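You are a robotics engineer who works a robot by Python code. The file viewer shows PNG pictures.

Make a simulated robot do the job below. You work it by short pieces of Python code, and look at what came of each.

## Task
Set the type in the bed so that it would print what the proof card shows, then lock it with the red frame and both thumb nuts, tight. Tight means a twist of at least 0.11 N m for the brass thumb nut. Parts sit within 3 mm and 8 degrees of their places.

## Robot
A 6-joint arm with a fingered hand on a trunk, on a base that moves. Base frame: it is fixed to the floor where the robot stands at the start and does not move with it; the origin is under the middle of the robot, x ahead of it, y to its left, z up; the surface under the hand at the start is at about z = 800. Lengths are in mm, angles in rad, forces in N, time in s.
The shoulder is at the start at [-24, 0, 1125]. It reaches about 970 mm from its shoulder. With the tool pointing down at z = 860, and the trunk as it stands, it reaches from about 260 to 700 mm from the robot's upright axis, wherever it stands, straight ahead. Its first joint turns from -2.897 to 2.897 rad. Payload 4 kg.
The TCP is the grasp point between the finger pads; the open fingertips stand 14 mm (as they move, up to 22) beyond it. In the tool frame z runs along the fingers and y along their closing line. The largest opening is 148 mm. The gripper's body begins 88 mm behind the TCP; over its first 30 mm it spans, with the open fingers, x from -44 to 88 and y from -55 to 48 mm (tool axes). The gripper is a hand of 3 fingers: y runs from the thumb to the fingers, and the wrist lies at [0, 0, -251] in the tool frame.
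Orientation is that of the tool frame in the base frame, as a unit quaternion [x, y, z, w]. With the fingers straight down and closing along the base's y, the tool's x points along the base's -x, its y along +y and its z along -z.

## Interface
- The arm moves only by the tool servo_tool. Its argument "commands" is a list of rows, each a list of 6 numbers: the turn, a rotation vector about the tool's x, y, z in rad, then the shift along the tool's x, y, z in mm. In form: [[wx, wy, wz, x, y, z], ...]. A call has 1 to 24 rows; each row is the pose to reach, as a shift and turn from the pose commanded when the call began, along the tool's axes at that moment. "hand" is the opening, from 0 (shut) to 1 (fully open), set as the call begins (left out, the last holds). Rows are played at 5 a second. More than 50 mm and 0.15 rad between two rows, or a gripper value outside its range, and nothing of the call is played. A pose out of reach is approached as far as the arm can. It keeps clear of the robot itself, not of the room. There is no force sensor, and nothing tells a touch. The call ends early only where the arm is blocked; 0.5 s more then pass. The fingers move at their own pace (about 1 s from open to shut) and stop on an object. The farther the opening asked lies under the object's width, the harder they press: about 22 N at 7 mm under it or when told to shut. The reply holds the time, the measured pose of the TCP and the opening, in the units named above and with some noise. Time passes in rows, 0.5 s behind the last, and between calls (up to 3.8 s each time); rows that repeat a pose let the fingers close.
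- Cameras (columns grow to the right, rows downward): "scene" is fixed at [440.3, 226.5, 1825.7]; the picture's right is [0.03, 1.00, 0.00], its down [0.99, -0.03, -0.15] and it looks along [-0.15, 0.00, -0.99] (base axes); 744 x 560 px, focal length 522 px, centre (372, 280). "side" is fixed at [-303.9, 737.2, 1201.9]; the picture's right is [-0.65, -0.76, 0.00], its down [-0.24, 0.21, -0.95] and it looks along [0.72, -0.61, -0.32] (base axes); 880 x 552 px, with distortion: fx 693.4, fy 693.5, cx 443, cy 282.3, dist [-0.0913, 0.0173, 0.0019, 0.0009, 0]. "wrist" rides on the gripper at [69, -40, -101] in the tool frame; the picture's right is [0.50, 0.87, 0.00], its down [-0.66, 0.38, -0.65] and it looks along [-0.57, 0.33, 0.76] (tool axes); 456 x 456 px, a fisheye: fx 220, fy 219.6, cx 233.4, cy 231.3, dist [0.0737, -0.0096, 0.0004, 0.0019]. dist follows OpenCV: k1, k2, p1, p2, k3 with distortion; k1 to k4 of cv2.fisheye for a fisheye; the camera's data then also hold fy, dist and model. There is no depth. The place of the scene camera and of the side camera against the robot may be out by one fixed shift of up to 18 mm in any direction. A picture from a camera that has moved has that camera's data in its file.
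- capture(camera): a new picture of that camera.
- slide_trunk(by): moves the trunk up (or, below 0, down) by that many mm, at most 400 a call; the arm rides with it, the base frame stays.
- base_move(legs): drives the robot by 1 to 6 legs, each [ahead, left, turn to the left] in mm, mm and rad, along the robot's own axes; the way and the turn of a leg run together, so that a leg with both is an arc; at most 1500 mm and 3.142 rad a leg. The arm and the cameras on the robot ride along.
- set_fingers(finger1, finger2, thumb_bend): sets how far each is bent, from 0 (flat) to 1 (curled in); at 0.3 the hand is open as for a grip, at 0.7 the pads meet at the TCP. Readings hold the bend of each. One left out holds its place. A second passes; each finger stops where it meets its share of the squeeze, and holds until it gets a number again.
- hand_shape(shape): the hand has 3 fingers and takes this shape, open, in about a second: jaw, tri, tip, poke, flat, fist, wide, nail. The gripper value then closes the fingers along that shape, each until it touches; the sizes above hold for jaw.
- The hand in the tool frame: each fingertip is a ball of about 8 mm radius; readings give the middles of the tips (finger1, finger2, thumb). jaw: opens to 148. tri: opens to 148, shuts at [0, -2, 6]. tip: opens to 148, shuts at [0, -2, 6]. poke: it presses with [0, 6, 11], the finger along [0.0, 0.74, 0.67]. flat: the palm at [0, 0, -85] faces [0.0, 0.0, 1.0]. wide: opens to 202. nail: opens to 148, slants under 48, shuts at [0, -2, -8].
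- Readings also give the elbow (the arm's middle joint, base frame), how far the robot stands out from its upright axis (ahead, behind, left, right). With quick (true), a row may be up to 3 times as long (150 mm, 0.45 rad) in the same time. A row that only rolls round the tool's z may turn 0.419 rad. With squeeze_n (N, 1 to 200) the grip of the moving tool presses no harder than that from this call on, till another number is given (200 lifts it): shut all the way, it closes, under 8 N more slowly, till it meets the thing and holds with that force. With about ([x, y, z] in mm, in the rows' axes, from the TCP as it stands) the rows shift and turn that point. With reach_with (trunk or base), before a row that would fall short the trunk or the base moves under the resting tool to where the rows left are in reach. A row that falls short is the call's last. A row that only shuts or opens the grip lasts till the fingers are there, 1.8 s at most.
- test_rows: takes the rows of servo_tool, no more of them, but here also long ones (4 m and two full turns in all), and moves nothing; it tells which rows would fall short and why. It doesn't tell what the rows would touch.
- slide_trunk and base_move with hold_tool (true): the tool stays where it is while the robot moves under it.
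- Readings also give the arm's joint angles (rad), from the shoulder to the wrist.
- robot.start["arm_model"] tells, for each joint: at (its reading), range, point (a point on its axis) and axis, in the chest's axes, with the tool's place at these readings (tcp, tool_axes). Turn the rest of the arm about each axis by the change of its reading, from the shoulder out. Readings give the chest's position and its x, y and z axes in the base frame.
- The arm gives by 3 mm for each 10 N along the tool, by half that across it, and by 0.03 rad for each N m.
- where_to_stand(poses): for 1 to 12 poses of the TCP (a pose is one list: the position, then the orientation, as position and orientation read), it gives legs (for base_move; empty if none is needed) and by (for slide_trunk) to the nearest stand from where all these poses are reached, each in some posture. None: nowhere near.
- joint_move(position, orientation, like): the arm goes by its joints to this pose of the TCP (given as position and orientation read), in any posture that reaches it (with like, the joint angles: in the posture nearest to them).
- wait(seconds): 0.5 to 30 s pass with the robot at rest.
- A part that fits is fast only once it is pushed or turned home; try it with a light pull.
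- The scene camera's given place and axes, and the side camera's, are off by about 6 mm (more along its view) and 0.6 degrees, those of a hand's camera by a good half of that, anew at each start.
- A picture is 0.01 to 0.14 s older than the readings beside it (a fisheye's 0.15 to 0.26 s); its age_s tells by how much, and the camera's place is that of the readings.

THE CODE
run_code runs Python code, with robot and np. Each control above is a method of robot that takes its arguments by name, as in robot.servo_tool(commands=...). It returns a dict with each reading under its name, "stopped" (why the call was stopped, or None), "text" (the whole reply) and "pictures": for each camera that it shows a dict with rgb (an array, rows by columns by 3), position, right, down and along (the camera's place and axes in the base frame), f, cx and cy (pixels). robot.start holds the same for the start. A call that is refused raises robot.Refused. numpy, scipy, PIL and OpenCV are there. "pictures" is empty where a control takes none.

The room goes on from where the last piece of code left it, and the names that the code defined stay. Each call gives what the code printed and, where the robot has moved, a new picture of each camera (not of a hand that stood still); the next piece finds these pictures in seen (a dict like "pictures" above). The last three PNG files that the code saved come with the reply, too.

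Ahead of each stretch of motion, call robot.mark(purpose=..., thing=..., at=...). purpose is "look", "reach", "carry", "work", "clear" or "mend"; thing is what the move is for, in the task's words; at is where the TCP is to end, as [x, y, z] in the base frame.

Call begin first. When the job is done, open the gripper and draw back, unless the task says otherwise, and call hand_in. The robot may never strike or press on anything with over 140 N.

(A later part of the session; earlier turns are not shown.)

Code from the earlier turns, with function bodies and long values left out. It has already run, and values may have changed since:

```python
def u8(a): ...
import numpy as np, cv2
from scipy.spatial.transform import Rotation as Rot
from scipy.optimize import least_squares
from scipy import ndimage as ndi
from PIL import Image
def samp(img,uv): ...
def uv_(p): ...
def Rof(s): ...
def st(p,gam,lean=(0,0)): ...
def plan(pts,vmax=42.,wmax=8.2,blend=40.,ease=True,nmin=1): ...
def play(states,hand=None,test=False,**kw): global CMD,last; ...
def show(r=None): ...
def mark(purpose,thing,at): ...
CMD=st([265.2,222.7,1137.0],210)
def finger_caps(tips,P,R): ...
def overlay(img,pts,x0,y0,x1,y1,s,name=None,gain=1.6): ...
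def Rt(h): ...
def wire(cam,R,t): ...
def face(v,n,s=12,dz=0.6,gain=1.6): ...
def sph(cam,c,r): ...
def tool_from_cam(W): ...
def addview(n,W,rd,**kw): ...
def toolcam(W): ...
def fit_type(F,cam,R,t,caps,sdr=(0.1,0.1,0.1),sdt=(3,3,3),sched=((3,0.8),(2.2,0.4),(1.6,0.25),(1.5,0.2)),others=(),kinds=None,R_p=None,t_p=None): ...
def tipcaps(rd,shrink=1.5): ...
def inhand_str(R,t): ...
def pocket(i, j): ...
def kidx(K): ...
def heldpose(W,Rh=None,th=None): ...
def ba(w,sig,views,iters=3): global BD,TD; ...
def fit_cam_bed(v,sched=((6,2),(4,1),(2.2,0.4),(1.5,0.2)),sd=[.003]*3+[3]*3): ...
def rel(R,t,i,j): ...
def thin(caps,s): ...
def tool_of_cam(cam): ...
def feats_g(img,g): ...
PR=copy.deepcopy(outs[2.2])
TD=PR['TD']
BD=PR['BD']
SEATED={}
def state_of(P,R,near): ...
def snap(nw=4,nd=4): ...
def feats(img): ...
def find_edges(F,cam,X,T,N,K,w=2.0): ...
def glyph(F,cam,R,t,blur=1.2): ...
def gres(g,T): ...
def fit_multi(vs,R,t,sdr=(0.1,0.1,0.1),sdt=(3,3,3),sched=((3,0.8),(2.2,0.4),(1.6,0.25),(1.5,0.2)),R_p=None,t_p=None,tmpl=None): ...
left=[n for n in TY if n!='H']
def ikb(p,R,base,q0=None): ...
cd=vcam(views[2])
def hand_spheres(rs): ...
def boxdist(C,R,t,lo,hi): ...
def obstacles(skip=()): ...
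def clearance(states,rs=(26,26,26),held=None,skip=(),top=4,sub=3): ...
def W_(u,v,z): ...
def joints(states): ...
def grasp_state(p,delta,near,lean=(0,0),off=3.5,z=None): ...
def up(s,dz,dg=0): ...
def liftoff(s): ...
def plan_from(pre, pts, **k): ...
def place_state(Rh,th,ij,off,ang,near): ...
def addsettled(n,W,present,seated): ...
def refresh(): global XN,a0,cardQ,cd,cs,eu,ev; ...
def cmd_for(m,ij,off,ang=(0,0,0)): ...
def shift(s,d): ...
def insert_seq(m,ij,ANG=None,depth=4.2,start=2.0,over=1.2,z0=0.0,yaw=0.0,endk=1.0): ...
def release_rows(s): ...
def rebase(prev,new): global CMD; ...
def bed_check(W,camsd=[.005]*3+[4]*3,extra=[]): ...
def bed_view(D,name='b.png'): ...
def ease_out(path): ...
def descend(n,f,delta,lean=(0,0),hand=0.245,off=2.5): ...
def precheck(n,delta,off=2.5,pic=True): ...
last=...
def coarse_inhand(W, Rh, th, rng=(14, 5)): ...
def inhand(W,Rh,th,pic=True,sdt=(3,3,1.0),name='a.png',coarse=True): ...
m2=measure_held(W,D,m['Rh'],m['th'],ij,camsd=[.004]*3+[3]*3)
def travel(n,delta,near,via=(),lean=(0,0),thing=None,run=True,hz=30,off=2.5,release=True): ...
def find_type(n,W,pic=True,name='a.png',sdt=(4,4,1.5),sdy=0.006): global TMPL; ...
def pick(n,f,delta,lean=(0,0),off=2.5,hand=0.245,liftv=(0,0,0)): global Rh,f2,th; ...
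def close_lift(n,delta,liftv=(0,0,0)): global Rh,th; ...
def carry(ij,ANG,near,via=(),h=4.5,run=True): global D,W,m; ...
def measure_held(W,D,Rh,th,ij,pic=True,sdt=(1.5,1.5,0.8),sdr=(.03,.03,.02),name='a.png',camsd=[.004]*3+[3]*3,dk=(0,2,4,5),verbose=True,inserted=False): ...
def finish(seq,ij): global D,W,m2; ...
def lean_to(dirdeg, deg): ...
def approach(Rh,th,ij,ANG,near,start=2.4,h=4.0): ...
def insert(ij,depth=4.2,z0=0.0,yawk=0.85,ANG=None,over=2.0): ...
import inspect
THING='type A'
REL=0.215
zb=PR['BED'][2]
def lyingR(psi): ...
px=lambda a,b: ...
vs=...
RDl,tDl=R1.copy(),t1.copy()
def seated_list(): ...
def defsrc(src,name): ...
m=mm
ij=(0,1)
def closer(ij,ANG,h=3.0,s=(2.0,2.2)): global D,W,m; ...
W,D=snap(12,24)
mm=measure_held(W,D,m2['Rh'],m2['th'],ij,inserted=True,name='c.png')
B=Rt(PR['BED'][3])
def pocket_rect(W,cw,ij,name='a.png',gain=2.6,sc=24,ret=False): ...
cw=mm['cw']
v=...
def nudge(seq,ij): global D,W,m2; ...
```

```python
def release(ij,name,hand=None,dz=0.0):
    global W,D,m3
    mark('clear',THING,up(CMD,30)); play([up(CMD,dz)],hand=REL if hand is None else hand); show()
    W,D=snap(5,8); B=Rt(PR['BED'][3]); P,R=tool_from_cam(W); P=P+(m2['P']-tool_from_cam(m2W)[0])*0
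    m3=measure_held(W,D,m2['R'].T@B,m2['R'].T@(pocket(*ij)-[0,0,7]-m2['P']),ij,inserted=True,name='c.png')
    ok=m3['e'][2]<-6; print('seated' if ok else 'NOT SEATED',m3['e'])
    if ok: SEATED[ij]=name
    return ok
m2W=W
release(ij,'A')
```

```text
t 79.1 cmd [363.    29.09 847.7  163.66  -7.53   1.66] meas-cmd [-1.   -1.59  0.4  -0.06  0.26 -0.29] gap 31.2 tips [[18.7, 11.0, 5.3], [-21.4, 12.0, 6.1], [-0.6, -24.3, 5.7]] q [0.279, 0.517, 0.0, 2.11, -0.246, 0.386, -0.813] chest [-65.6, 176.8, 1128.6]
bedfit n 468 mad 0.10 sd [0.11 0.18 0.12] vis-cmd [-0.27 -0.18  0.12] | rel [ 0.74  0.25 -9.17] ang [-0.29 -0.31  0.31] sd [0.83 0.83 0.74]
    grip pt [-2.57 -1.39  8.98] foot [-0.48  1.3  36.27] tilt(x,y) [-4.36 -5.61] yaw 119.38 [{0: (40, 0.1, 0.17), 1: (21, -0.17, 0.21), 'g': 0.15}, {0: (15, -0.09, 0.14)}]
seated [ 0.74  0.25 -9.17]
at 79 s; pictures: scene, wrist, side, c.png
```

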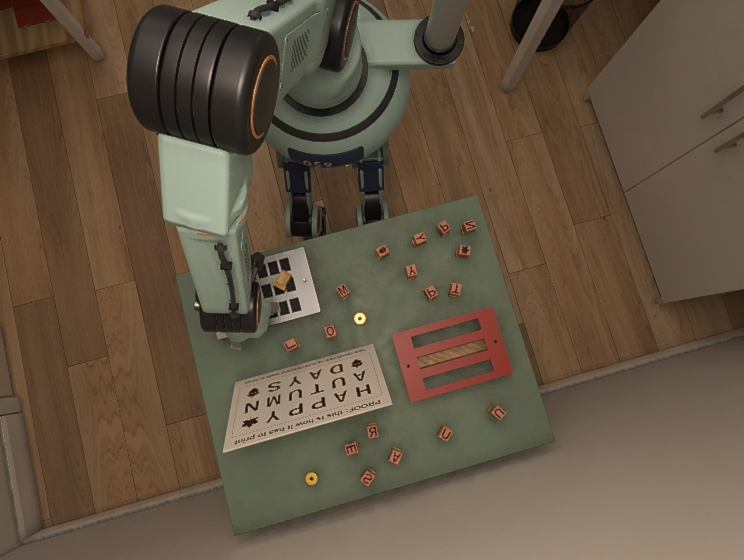

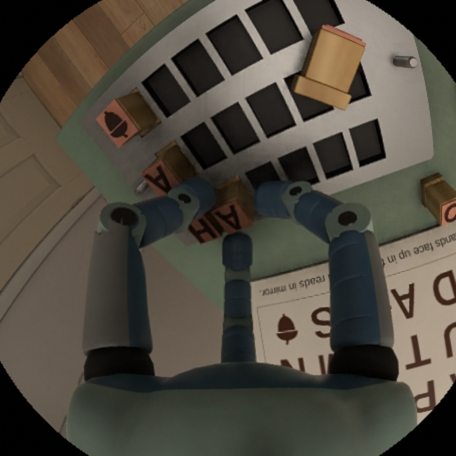

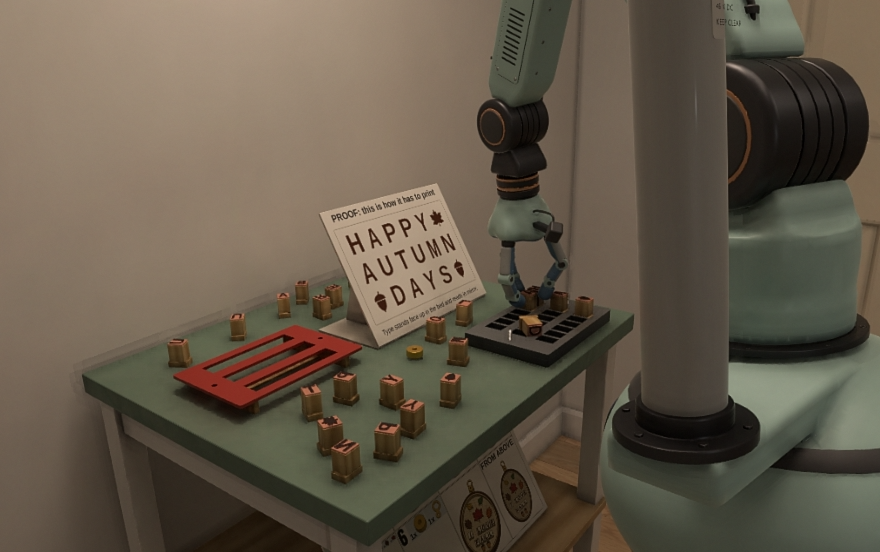

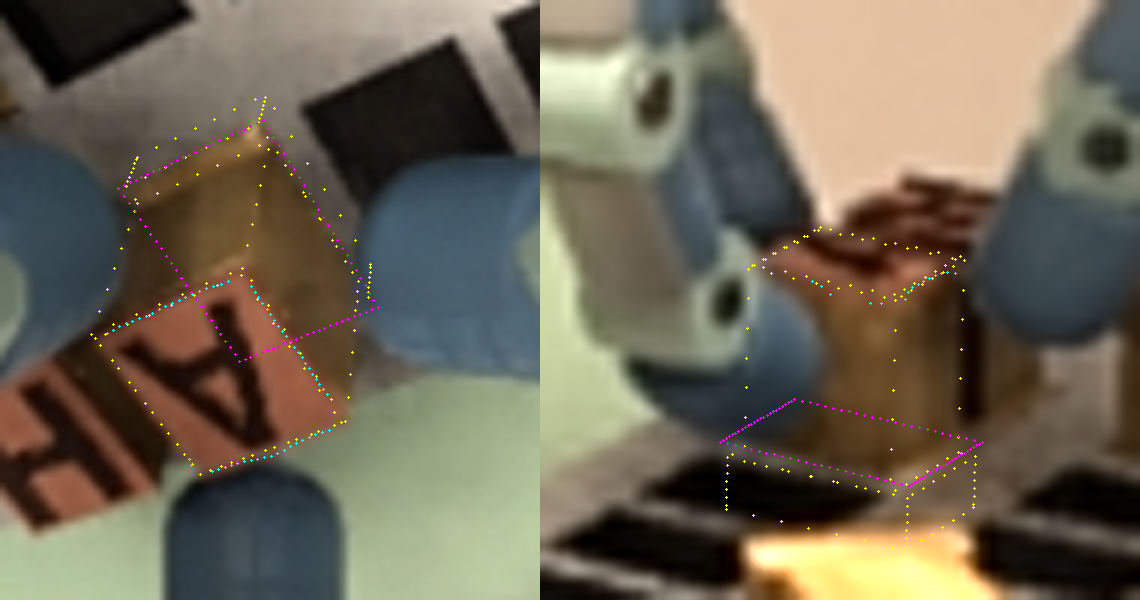

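```python
LOG=[('A1 seated',W,D,m3)]
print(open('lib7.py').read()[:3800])
print({g:np.round(PR['EB'+g],2) for g in 'wds'},kidx(np.array([0,1,2,3,4,5,6,7,10,11])),TD)
```

```text
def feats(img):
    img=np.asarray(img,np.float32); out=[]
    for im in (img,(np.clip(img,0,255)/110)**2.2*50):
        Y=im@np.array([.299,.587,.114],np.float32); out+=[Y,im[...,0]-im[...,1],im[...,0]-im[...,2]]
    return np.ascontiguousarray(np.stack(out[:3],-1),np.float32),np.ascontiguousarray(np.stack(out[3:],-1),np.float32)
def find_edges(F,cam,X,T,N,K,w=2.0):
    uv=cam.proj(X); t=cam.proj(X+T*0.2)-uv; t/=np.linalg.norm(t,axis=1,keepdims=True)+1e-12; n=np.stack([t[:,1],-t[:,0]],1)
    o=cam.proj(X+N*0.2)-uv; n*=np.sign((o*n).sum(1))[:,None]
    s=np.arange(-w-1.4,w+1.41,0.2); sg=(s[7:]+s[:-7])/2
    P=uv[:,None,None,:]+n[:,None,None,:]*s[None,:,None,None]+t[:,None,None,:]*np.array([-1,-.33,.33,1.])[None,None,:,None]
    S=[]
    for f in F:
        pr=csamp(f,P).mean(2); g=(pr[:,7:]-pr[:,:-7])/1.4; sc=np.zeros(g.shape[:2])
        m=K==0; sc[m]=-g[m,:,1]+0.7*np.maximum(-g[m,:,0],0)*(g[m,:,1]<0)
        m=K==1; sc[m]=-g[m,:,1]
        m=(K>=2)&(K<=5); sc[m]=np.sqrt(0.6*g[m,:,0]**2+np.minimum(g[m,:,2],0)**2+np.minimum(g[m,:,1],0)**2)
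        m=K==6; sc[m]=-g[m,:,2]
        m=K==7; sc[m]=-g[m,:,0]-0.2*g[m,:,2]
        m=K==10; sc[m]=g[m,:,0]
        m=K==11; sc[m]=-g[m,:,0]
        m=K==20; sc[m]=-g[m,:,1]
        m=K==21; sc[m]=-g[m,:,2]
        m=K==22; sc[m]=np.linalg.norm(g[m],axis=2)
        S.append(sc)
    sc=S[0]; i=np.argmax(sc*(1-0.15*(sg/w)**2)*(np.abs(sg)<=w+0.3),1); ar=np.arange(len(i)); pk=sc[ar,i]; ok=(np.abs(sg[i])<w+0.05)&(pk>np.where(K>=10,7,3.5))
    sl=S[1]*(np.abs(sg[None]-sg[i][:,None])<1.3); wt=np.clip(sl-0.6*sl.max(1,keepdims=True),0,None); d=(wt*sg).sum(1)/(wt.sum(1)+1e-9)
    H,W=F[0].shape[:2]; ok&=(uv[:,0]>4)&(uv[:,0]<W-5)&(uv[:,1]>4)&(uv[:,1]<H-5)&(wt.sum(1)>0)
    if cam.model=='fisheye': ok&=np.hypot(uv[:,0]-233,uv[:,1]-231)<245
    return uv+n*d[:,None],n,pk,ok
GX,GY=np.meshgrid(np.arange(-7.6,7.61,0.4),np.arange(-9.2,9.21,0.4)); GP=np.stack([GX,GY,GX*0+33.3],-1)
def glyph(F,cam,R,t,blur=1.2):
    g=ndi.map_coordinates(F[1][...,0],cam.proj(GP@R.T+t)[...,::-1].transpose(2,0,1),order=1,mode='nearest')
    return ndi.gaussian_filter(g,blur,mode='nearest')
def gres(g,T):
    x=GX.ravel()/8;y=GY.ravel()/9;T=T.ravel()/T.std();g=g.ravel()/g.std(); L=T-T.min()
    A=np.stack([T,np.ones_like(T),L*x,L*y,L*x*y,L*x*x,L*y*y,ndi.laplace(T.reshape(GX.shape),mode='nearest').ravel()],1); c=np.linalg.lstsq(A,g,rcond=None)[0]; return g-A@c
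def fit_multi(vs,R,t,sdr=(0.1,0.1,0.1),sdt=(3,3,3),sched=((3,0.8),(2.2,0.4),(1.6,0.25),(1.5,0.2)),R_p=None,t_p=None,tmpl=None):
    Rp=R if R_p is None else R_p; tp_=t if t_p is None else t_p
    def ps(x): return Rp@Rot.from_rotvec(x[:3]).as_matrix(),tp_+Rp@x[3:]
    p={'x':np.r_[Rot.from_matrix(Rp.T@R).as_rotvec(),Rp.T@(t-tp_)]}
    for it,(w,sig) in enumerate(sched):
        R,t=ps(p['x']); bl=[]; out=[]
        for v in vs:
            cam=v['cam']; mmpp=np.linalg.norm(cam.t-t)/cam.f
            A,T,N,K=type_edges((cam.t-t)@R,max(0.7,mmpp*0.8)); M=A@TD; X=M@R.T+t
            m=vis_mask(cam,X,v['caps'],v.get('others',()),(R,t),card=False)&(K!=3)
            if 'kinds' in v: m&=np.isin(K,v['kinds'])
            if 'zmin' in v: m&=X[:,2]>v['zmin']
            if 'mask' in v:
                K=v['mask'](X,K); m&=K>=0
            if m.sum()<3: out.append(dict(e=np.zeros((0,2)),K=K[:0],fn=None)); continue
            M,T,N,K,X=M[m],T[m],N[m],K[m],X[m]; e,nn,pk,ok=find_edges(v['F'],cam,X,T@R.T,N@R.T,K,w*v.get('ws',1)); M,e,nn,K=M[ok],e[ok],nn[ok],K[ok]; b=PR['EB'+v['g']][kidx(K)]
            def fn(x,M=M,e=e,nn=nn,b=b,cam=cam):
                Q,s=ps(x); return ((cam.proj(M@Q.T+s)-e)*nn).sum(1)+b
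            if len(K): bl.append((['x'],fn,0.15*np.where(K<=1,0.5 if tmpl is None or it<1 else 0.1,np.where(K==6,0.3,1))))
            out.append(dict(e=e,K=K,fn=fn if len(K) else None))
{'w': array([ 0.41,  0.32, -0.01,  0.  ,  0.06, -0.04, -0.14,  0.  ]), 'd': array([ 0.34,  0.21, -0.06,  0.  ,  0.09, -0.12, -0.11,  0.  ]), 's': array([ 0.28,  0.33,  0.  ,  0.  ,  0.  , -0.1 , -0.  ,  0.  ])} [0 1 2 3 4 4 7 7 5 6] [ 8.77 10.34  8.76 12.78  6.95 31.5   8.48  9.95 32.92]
at 79 s; pictures: none, as the robot has not moved
```

```python
s7=open('lib7.py').read(); a=s7.index('def fit_multi'); src=s7[a:]
src=src.replace("b=PR['EB'+v['g']][kidx(K)]","b=PR['EB'+v['g']][kidx(K)]+(0.12*(K==7) if v['g']=='d' else 0)")
src=src.replace("np.where(K==6,0.3,1))))","np.where(K==6,0.3,np.where(K==7,v.get('w7',1),1)))))")
defsrc(src,'fit_multi')
src=open('gen_measure_held.py').read().replace("zmin=zb+1,ws=0.8,","zmin=zb+1,ws=0.8,w7=12,"); defsrc(src,'measure_held')
src=inspect.getsource(carry).replace("W,D=snap(); m=measure_held(W,D,Rh,th,ij,camsd=[.004]*3+[3]*3)","W,D=snap(6,10); m=measure_held(W,D,Rh,th-[0,0,1.0],ij,**MK); LOG.append((ij,W,D,m))"); defsrc(src,'carry')
MK=dict(sdt=(2,2,1.5),sdr=(.04,.04,.03),dm=1.5,dk=(2,4,5,7))
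cw=m3['cw']; Fw=feats(W['rgb'])
R1,t1,o,s=fit_multi([dict(F=Fw,cam=cw,caps=[],g='w',others=[])]+vs,RDl,tDl,sdr=(.05,.005,.005),sdt=(0.2,3,3))
print(t1-tDl,np.degrees(np.arctan2(R1[1,2],R1[0,2])),[x['rep'] for x in o])
c1=cw.proj(t1+R1[:,2]*16).astype(int); overlay(W['rgb'],[(wire(cw,R1,t1),(0,255,255))],c1[0]-55,c1[1]-50,c1[0]+55,c1[1]+50,8,'a.png',gain=1.5)
RDl,tDl=R1,t1; EXTRA=[(RDl,tDl)]; aD=RDl[:,2].copy(); aD[2]=0; aD/=np.linalg.norm(aD); psi=np.degrees(np.arctan2(aD[1],aD[0]))
gD=st(np.r_[(tDl+36*aD)[:2],zb+17.3],psi-60); print(gD,Rof(gD)[:,1],-aD)
print(clearance([up(gD,30),gD],rs=(24.5,)*3,top=4),joints([up(gD,30),gD]))
print(robot.start['arm_model'])
```

```text
[ 0.08  0.24 -0.02] 150.34668291906848 [{0: (35, 1.19, 1.19), 2: (44, 0.06, 0.16), 4: (58, -0.07, 0.12), 5: (10, 0.28, 0.49)}, {0: (2, 0.02, 1.15), 1: (7, 0.55, 0.78), 2: (32, -0.02, 0.14), 4: (35, 0.26, 0.27), 5: (6, -0.28, 0.62)}, {0: (17, 0.83, 1.3), 2: (22, 0.01, 0.05), 4: (15, -0.01, 0.14), 5: (3, 0.05, 0.15)}]
[277.67 100.82 838.24  90.35   0.     0.  ] [ 0.87 -0.49  0.  ] [ 0.87 -0.49 -0.  ]
[('bed', (3.3, 1.0, 0)), ('stud-1', (6.6, 1.0, 2)), ('table', (23.7, 1.0, 0)), ('(2, 0)', (53.4, 1.0, 29))] j4 2.43..2.43 j5 0.12..0.19 j6 0.17..0.26 j7 0.10..0.16 err 0.0
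{'at': [-0.72379, -0.10943, 0.0, 2.01533, -0.09687, 1.13761, -0.81053], 'range': [[-2.86234, 2.86234], [-1.46608, 2.05949], [0.0, 0.0], [0.03491, 2.56563], [-2.86234, 2.86234], [-2.00713, 2.00713], [-3.00197, 3.00197]], 'point': [[30.0, 0.0, -167.5], [30.0, 0.0, 0.0], [20.8, -8.1, 111.6], [27.7, -2.0, 376.3], [115.3, 75.4, 375.8], [281.6, 222.4, 298.6], [290.9, 222.4, 229.2]], 'axis': [[0.0, 0.0, -1.0], [-0.6622, 0.7493, 0.0], [0.0, 0.0, 0.0], [-0.6622, 0.7493, 0.0], [0.7076, 0.6254, -0.3289], [-0.6829, 0.7248, -0.0913], [0.1325, 0.0, -0.9912]], 'slides': [False, False, False, False, False, False, False], 'tcp': [314.8, 222.4, 50.1], 'tool_axes': [[-0.9912, 0.0001, -0.1325], [0.0001, 1.0, 0.0], [0.1325, 0.0, -0.9912]]}
at 79 s; pictures: a.png
```

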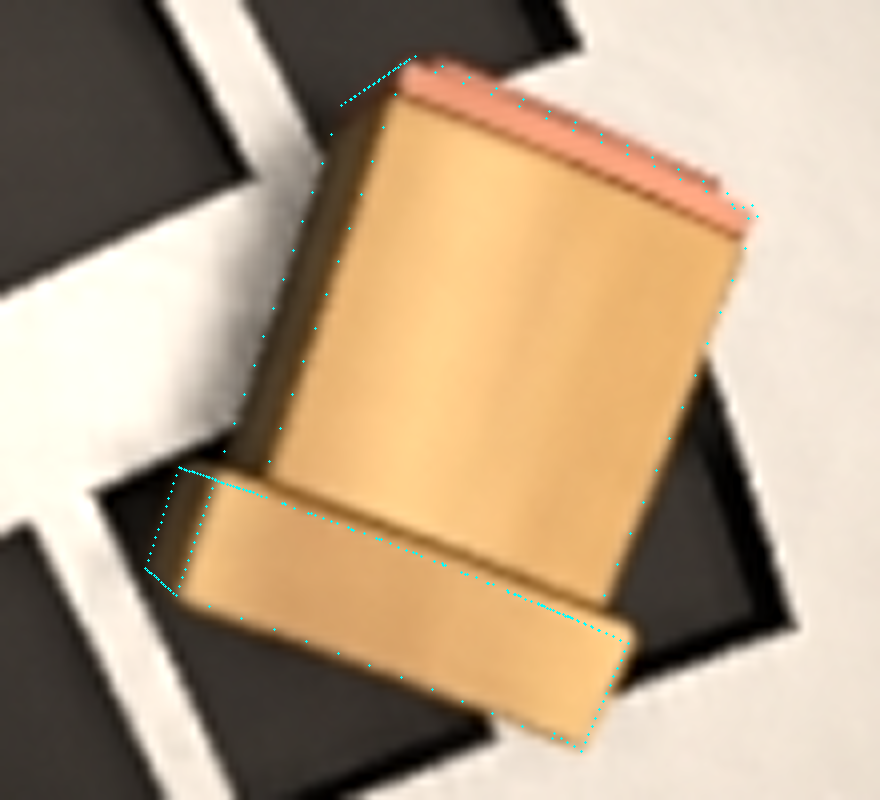

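```python
def lift_rows(s):
    b=up(s,9); c=up(s,26); c[4:]*=0.7; return [b,c]
a=up(CMD,36); a[4:]=0; hov=up(gD,24)
path=ease_out(plan_from(lift_rows(CMD),[a,up(hov,14),hov],blend=40)); print(len(path),clearance(path[1:],(24,)*3),joints(path))
THING='type D'; mark('mend',THING,gD); play(path); show()
W,D=snap(6,6); cw=bed_check(W); P_,R_=tool_of_cam(cw)
R1,t1,o,s=fit_multi([dict(F=feats(W['rgb']),cam=cw,caps=thin(finger_caps(W['rd']['fingertips'],P_,R_)[:6],1.5),g='w',others=[],kinds=[2,4,5])],RDl,tDl,sdr=(.05,.005,.005),sdt=(0.2,3,3))
print(t1-tDl,o[0]['rep']); c1=cw.proj(t1+R1[:,2]*16).astype(int); overlay(W['rgb'],[(wire(cw,R1,t1),(0,255,255))],c1[0]-55,c1[1]-50,c1[0]+55,c1[1]+50,6,'a.png',gain=1.5); bed_view(D)
```

```text
15 [('(0, 1)', (15.7, 0.0, 19)), ('(0, 0)', (16.1, 0.0, 19)), ('(1, 0)', (17.0, 0.0, 38)), ('stud-1', (18.0, 13.0, 0))] j4 2.11..2.43 j5 -0.25..0.13 j6 0.24..0.47 j7 -1.11..0.15 err 0.0
t 82.2 cmd [277.67 100.82 862.24  90.35   0.     0.  ] meas-cmd [-0.37 -0.32 -0.84 -0.09  0.07 -0.35] gap 31.5 tips [[20.2, 11.6, 5.0], [-20.0, 12.5, 6.0], [-0.6, -24.3, 5.7]] q [0.241, 0.347, 0.0, 2.435, 0.148, 0.229, 0.136] chest [-65.6, 176.8, 1128.6]
bed n 289 0.1 vis-FK [ 0.14 -0.88  1.8 ] [-0.13  0.05  0.28] vis-cmd [-0.66  0.71  1.36  0.13 -0.06 -0.13]
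[ 0.02  0.31 -0.09] {2: (13, -0.0, 0.04), 4: (44, 0.15, 0.18), 5: (5, -0.08, 0.08)}
at 82 s; pictures: scene, wrist, side, a.png, b.png
```

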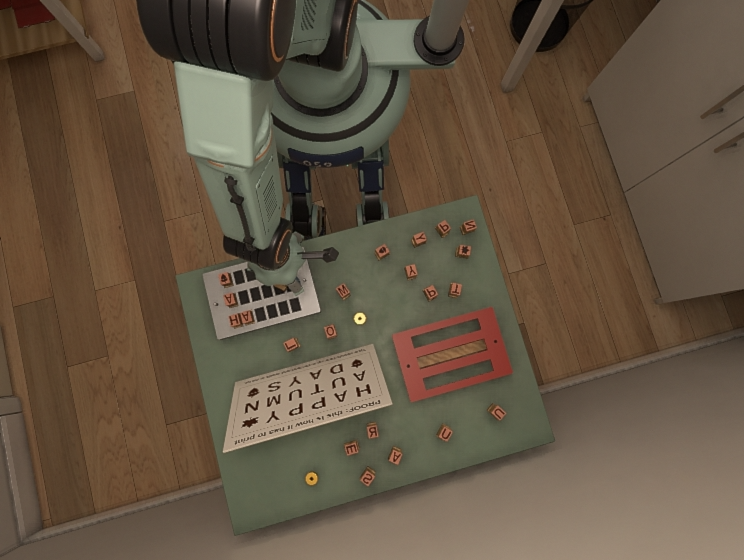

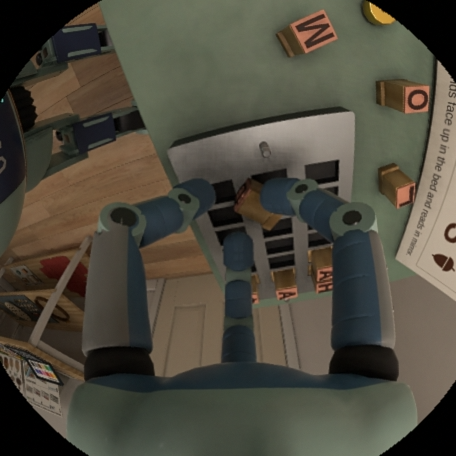

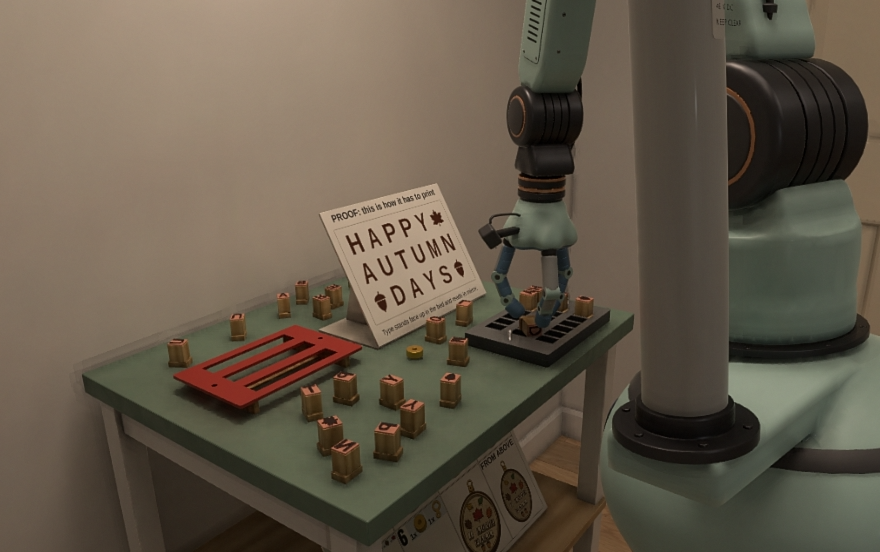

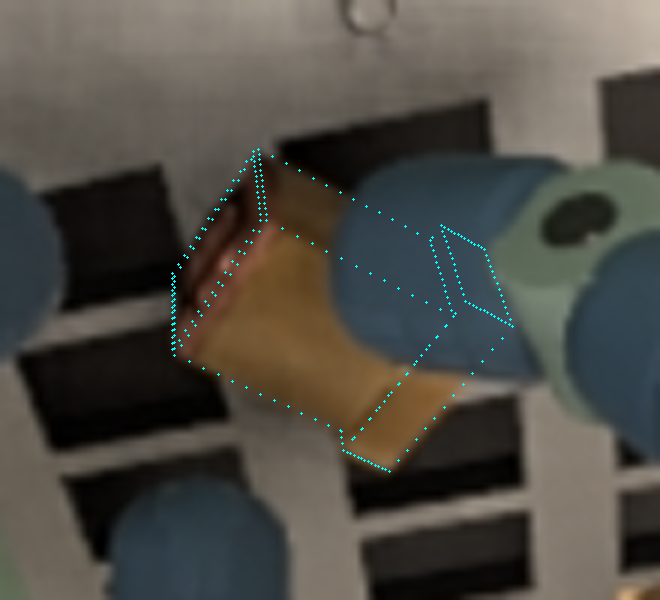

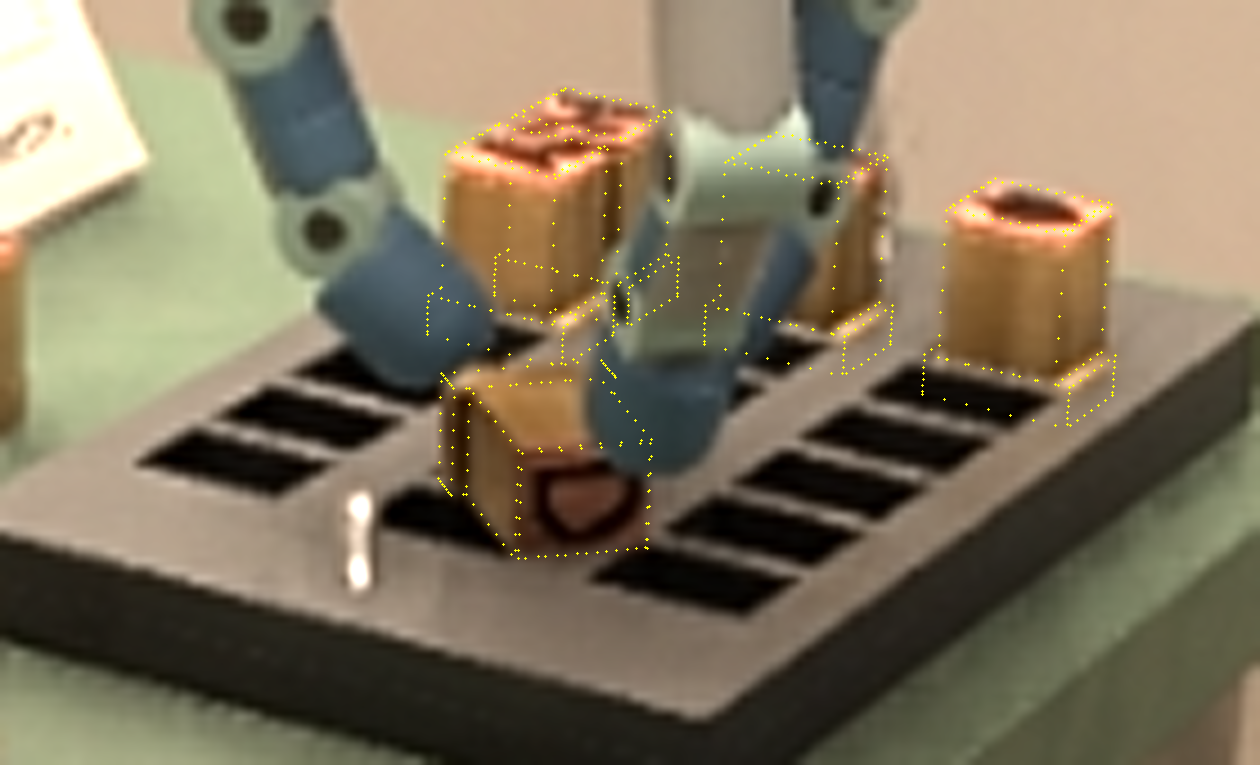

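```python
err=state_of(P_,R_,CMD[3])-CMD; g2=gD-np.r_[err[:2],err[2]*0.8,0,0,0]+np.r_[(t1-tDl)[:2]*0.7,0,0,0,0]
k=lambda a,b:g2+(CMD-g2)*[a,a,b,a,a,a]
play([k(0.1,0.68),k(0,0.25),k(0,0.02),g2],hand=0.25); show()
W,D=snap(6,6); cw=bed_check(W); P_,R_=tool_of_cam(cw)
print('tips in D frame',np.round([(P_+R_@np.array(t)-tDl)@RDl for t in last['fingertips']],1)); bed_view(D)
```

```text
t 83.2 cmd [278.34 100.33 837.15  90.35   0.     0.  ] meas-cmd [-1.24 -1.93  0.65 -0.09  0.07 -0.35] gap 37.1 tips [[22.3, 12.3, 6.3], [-22.7, 14.1, 6.4], [0.1, -25.1, 5.9]] q [0.241, 0.428, 0.0, 2.424, 0.211, 0.161, 0.072] chest [-65.6, 176.8, 1128.6]
bed n 256 0.09 vis-FK [-0.12 -0.53  0.14] [-0.13  0.11 -0.12] vis-cmd [-0.27 -0.48  2.38 -0.22 -0.12 -0.09]
tips in D frame [[  3.5  21.6  22.8]
 [  3.3 -23.4  21.1]
 [  3.9  -0.5  60.2]]
at 83 s; pictures: scene, wrist, side, b.png
```

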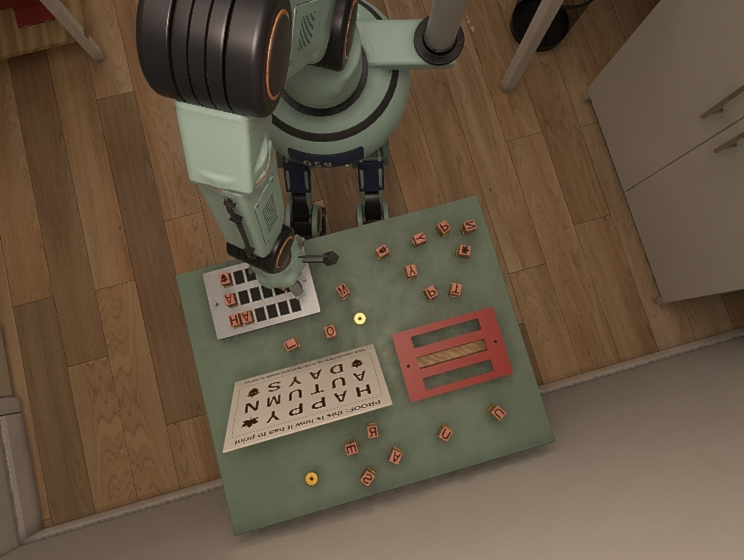

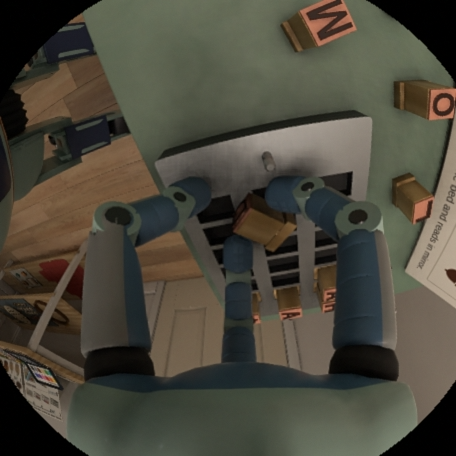

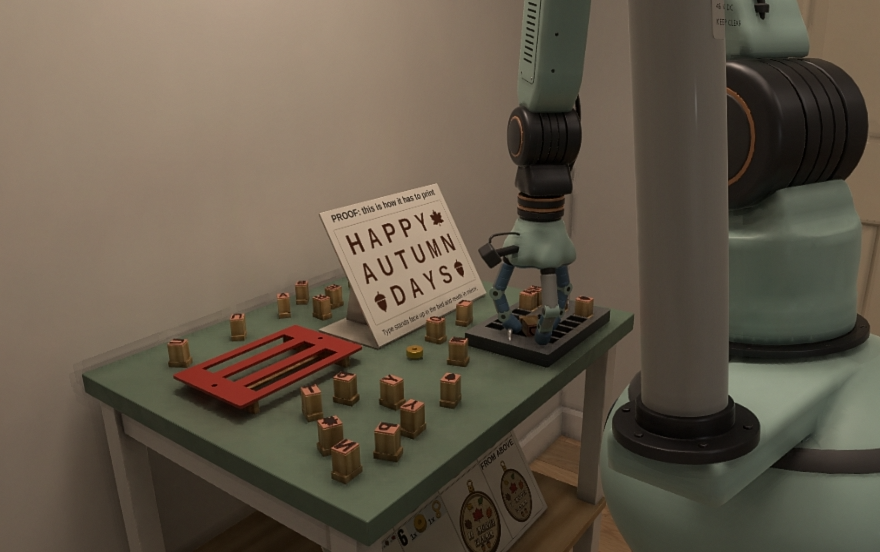

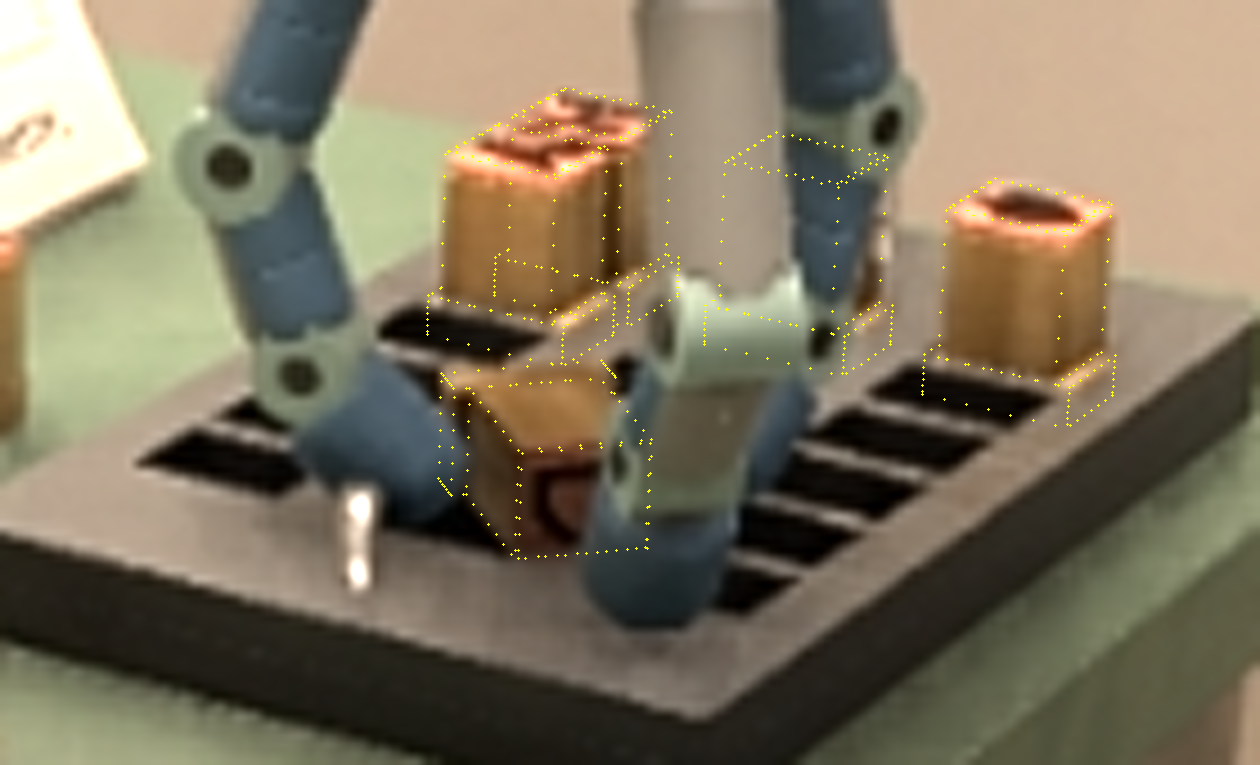

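```python
s=up(CMD,-1.7)+np.r_[aD[:2]*0.8,0,0,0,0]
play([s,s,s,up(s,7),up(s,26),up(s,43),up(s,45),up(s,45.1)],hand=0.09,squeeze_n=7); show()
W,D=snap(6,8); cw=bed_check(W); P_,R_=tool_of_cam(cw); EXTRA=[]
overlay(W['rgb'],[],190,155,310,265,7,'a.png',gain=2); overlay(D['rgb'],[],490,250,590,350,8,'b.png',gain=2)
```

```text
t 85.2 cmd [277.64 100.73 880.55  90.35   0.     0.  ] meas-cmd [-1.24 -2.13 -0.45 -0.09  0.07 -0.35] gap 19.5 tips [[16.7, 6.3, 5.8], [-15.7, 5.3, 4.4], [0.2, -10.0, 2.4]] q [0.246, 0.29, 0.0, 2.436, 0.122, 0.284, 0.155] chest [-65.6, 176.8, 1128.6]
bed n 255 0.11 vis-FK [-0.09  1.02 -0.62] [-0.05  0.1   0.03] vis-cmd [-1.51 -0.14 -0.26 -0.16 -0.05 -0.25]
at 85 s; pictures: scene, wrist, side, a.png, b.png
```

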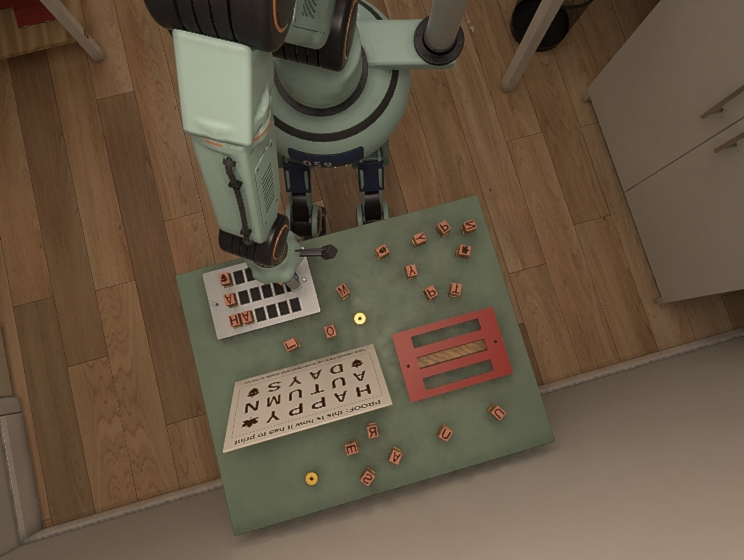

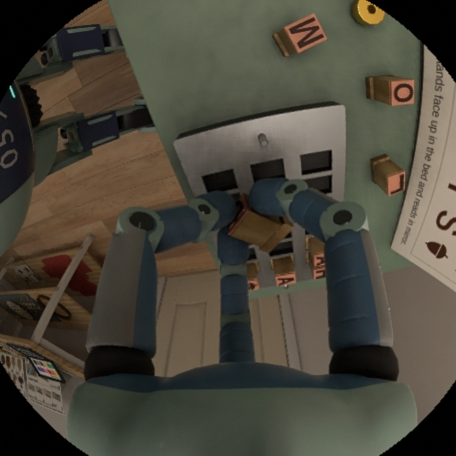

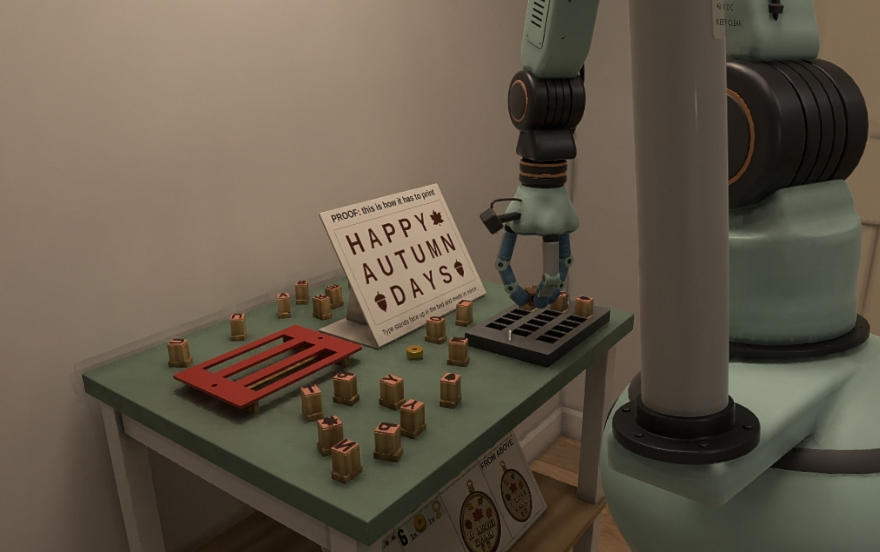

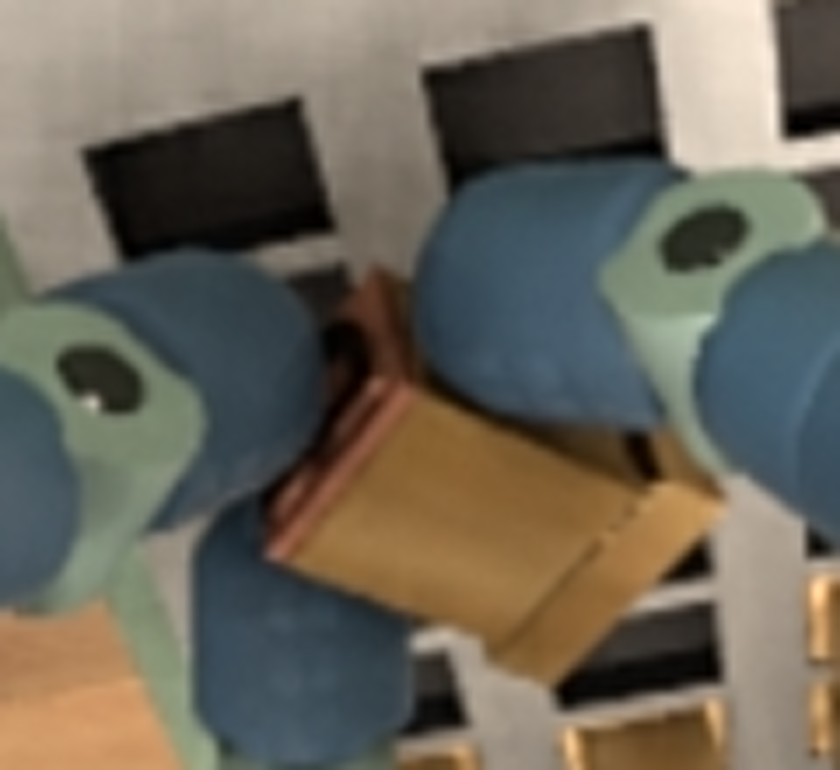

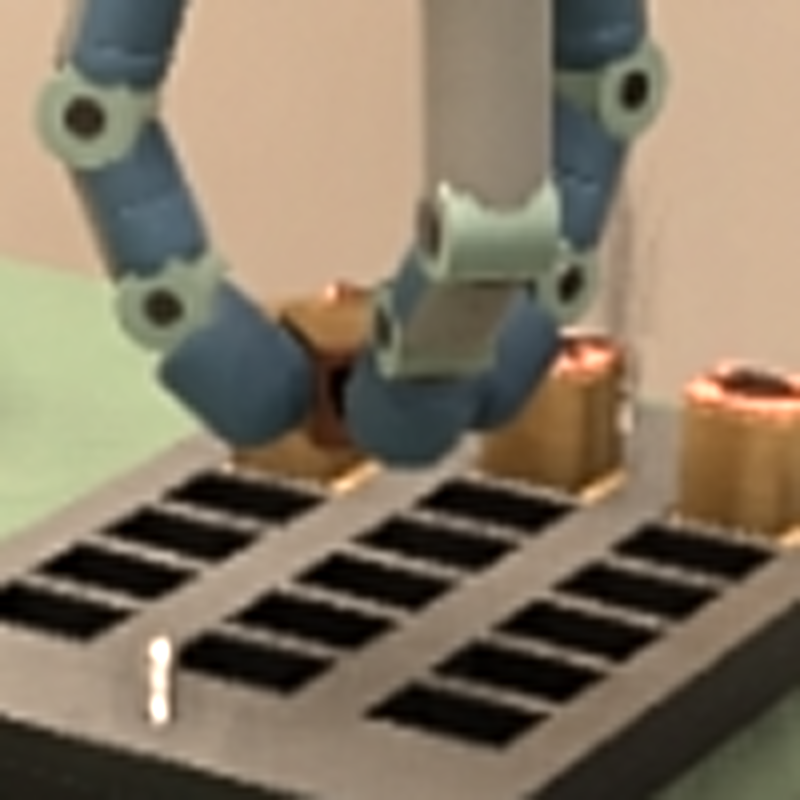

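```python
TD_=TD.copy()
tc=toolcam(W); Rl=np.array([[0,0,-1],[1,0,0],[0,-1,0.]]).T; print(np.linalg.det(Rl),R_.T@RDl)
# corners clicked in the 7x crop: upper face (type +x)
pts={(9,10.5,32.5):(388,377),(9,-10.5,32.5):(268,555),(9,13,0):(727,503),(9,-13,0):(548,690),(9,-13,7.8):(484,655),(9,13,7.8):(665,478),(-9,10.5,32.5):(378,262)}
Mp=np.array(list(pts)); uvp=np.array(list(pts.values()))/7+[190,155]-0.5
def f_(x): return (tc.proj(Mp@(Rot.from_rotvec(x[:3]).as_matrix()@Rl).T+x[3:])-uvp).ravel()
r=least_squares(f_,np.r_[0,0,0,0,33,8.]); Rq=Rot.from_rotvec(r.x[:3]).as_matrix()@Rl; tq=r.x[3:]; print(np.degrees(r.x[:3]),tq,np.abs(r.fun).max())
R1,t1,o,s=fit_multi([dict(F=feats(W['rgb']),cam=tc,caps=tipcaps(W['rd'],1.5),g='w',kinds=[2,4,5])],Rq,tq,sdr=(.05,.05,.05),sdt=(2,2,2))
print(np.degrees(Rot.from_matrix(R1@Rl.T).as_rotvec()),t1,o[0]['rep']); print('tips in D frame',np.round([(np.array(t)-tq)@Rq for t in last['fingertips']],1))
i1=overlay(W['rgb'],[(wire(tc,Rq,tq),(0,255,255))],200,175,305,265,7,gain=2); i2=overlay(D['rgb'],[(wire(cd,R_@Rq,P_+R_@tq),(0,255,255))],505,270,568,333,10,gain=2); Image.fromarray(np.hstack([i1,i2])).save('a.png')
```

```text
1.0 [[ 0.  1. -0.]
 [-0. -0. -1.]
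 [-1.  0.  0.]]
[ 2.26  0.36 -0.26] [ 0.09 31.94  8.3 ] 1.0611103238197757
[ 1.65  0.35 -0.02] [-0.49 31.93  7.96] {2: (32, 0.03, 0.07), 4: (15, -0.11, 0.23), 5: (5, 0.07, 0.09)}
tips in D frame [[  1.4  16.7  25.6]
 [  2.9 -15.6  26.8]
 [  4.2   0.3  42.1]]
at 85 s; pictures: a.png
```

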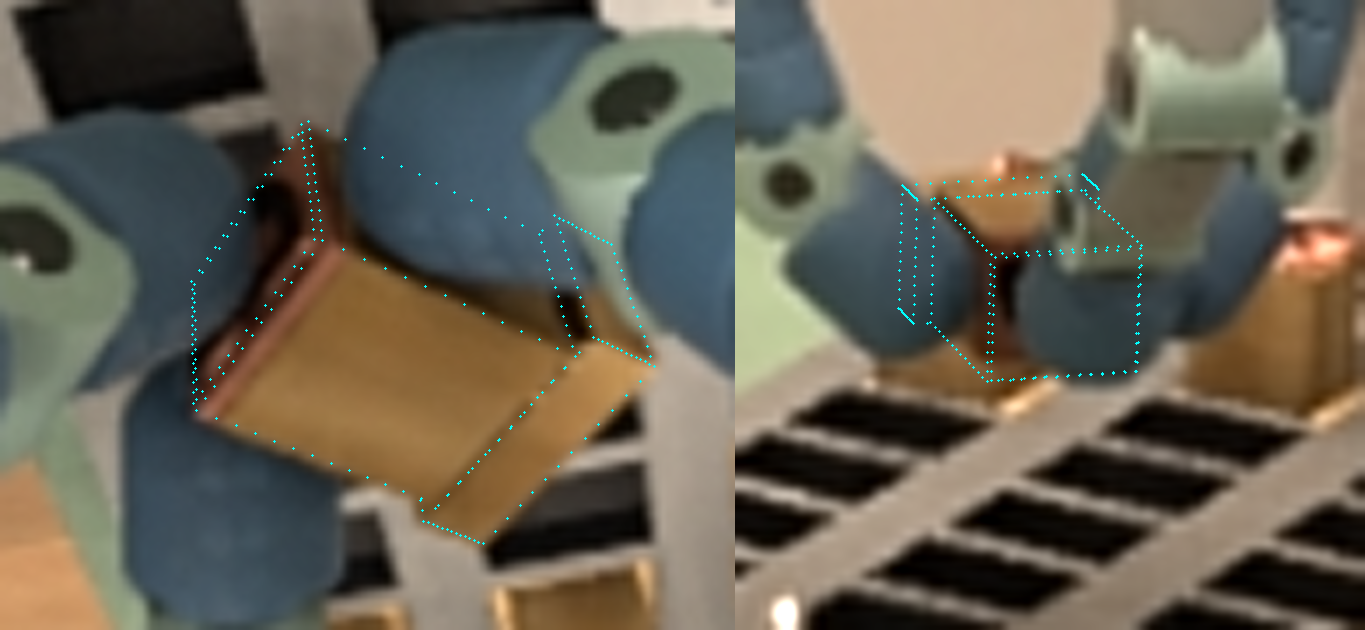

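```python
RhD,thD=R1.copy(),(t1+tq)/2
def stand_state(beta,phi,dz,spot=(-81,44)):
    s=st(np.zeros(3),beta+120,lean_to(beta,phi)); R=Rof(s); Rw=R@RhD
    low=min((Rw@np.array([x,y,0]))[2] for x in(-9,9) for y in(-13,13))
    s[:3]=PR['BED'][:3]+B@np.r_[spot,0]+[0,0,dz-low]-R@thD; return s
for beta in (85,95,104,115,130):
  for phi in (78,82):
    s=stand_state(beta,phi,0); Rw=Rof(s)@RhD
    mid=(CMD+up(s,35))/2; mid[4:]=lean_to(beta-15,25); mid[2]=890
    path=plan([CMD,mid,up(s,32),up(s,8)],blend=40)
    print(beta,phi,len(path),np.round(np.degrees(np.arccos(Rw[2,2])),1),clearance([s],(18,17,10),top=4),joints(np.vstack([path,s])))
print(uv_(PR['t_M'][:2].tolist()+[0]),[(n,np.round(uv_(np.r_[PR['t_'+n][:2],0]))) for n in left])
```

```text
85 78 19 10.3 [('O', (-4.9, 0.0, 30)), ('M', (-0.4, 0.0, 13)), ('bed', (9.6, 0.0, 5)), ('stud-1', (12.2, 0.0, 5))] j4 1.84..2.42 j5 -1.02..-0.00 j6 0.30..1.49 j7 -0.11..0.43 err 0.0
85 82 20 6.3 [('O', (-8.7, 0.0, 30)), ('M', (-5.1, 0.0, 14)), ('bed', (8.2, 0.0, 5)), ('stud-1', (13.0, 0.0, 4))] j4 1.80..2.42 j5 -1.02..0.00 j6 0.30..1.56 j7 -0.10..0.43 err 0.0
95 78 20 10.3 [('O', (-3.8, 0.0, 30)), ('M', (4.4, 0.0, 15)), ('stud-1', (7.1, 0.0, 5)), ('bed', (9.5, 0.0, 5))] j4 1.97..2.43 j5 -1.16..0.01 j6 0.29..1.44 j7 -0.03..0.47 err 0.0
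95 82 21 6.3 [('O', (-6.2, 0.0, 30)), ('M', (-0.3, 0.0, 15)), ('P1', (6.2, 0.0, 60)), ('stud-1', (7.7, 0.0, 5))] j4 1.93..2.43 j5 -1.15..0.01 j6 0.29..1.51 j7 -0.02..0.47 err 0.0
104 78 21 10.3 [('stud-1', (3.4, 0.0, 5)), ('O', (3.4, 0.0, 29)), ('bed', (9.2, 0.0, 7)), ('M', (12.4, 0.0, 16))] j4 2.08..2.43 j5 -1.30..0.01 j6 0.29..1.41 j7 0.05..0.54 err 0.0
104 82 21 6.3 [('O', (2.5, 0.0, 29)), ('stud-1', (3.4, 0.0, 5)), ('Y1', (3.8, 0.0, 59)), ('bed', (7.2, 0.0, 7))] j4 2.04..2.43 j5 -1.29..0.01 j6 0.29..1.48 j7 0.07..0.55 err 0.0
115 78 22 10.3 [('stud-1', (-1.4, 0.0, 7)), ('bed', (8.8, 0.0, 8)), ('M', (10.6, 0.0, 33)), ('O', (12.2, 0.0, 28))] j4 2.21..2.45 j5 -1.50..0.03 j6 0.27..1.41 j7 0.18..0.66 err 0.0
115 82 23 6.3 [('stud-1', (-1.6, 0.0, 7)), ('Y2', (6.0, 0.0, 60)), ('bed', (6.4, 0.0, 8)), ('Y1', (7.7, 0.0, 59))] j4 2.17..2.45 j5 -1.50..0.03 j6 0.27..1.48 j7 0.20..0.68 err 0.0
130 78 24 10.3 [('stud-1', (-6.7, 0.0, 8)), ('M', (-0.9, 0.0, 32)), ('bed', (8.1, 0.0, 11)), ('ac1', (19.5, 0.0, 59))] j4 2.37..2.57 j5 -1.86..0.05 j6 0.22..1.50 j7 0.18..0.89 err 0.0
130 82 24 6.3 [('stud-1', (-8.9, 0.0, 8)), ('M', (-4.5, 0.0, 32)), ('bed', (4.5, 0.0, 11)), ('ac1', (6.6, 0.0, 59))] j4 2.34..2.57 j5 -1.85..0.05 j6 0.22..1.56 j7 0.18..0.92 err 0.0
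[-121.22  356.66] [('M', array([-121.,  357.])), ('Y1', array([-257.,  355.])), ('Y2', array([-291.,  298.])), ('P1', array([-282.,  404.])), ('P2', array([-342.,  289.])), ('T', array([-329.,  411.])), ('leaf', array([-367.,  344.])), ('N', array([-391.,  300.])), ('ac1', array([-214.,  303.])), ('U1', array([-338.,  651.])), ('U2', array([-234.,  661.])), ('A2', array([-134.,  675.])), ('S', array([-76., 697.])), ('L', array([ -1., 429.])), ('O', array([-79., 425.])), ('R', array([-106.,  621.])), ('E', array([-61., 640.]))]
at 85 s; pictures: none, as the robot has not moved
```

```python
beta=106; sS=stand_state(beta,75,0,spot=(-82,46))
mid=(CMD+up(sS,35))/2; mid[4:]=lean_to(beta-10,28); mid[2]=890
path=ease_out(plan([CMD,mid,up(sS,30),up(sS,7)],blend=40)); print(len(path),clearance(path,(18,17,10),held=(RhD,thD),top=5),joints(path)); print(clearance([sS],(24,24,24)))
t=play(path,test=True); print(t['text'] if isinstance(t,dict) else t)
```

```text
23 [('bed', (7.4, 22.0, 64)), ('stud-1', (8.5, 22.0, 5)), ('O', (9.1, 22.0, 29)), ('M', (20.9, 22.0, 15)), ('table', (27.8, 22.0, 64))] j4 2.13..2.44 j5 -1.34..0.01 j6 0.27..1.36 j7 0.06..0.69 err 0.0
[('O', (0.9, 0.0, 29)), ('stud-1', (1.6, 0.0, 5)), ('bed', (8.8, 0.0, 5)), ('M', (16.1, 0.0, 16))]
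clock: 90.0
position: [339.7, 137.0, 862.5]
orientation: [-0.107, 0.784, -0.605, 0.086]
finger_gap: 19.5
shape: jaw
bend: [0.65, 0.66, 0.66]
fingertips: [[16.7, 6.3, 5.8], [-15.1, 4.5, 5.0], [0.2, -10.0, 2.4]]
joint angles: [-0.527, 0.949, 0.0, 2.133, -1.34, 1.365, 0.077]
elbow: [269.6, 343.2, 1272.1]
joints allow a turn about the tool's z of: [2.793, -2.967]
trunk travel left (down, up): [-275.0, 42.0]
robot x, y, heading: [-10.3, 176.0, -0.002]
stands out: [397.0, 278.0, 334.0, 260.0]
chest position: [-65.5, 176.8, 1128.6]
chest axes: [[0.9912, -0.0016, -0.1323], [0.0016, 1.0, 0.0], [0.1323, -0.0002, 0.9912]]
at 90 s; pictures: scene, wrist, side
```

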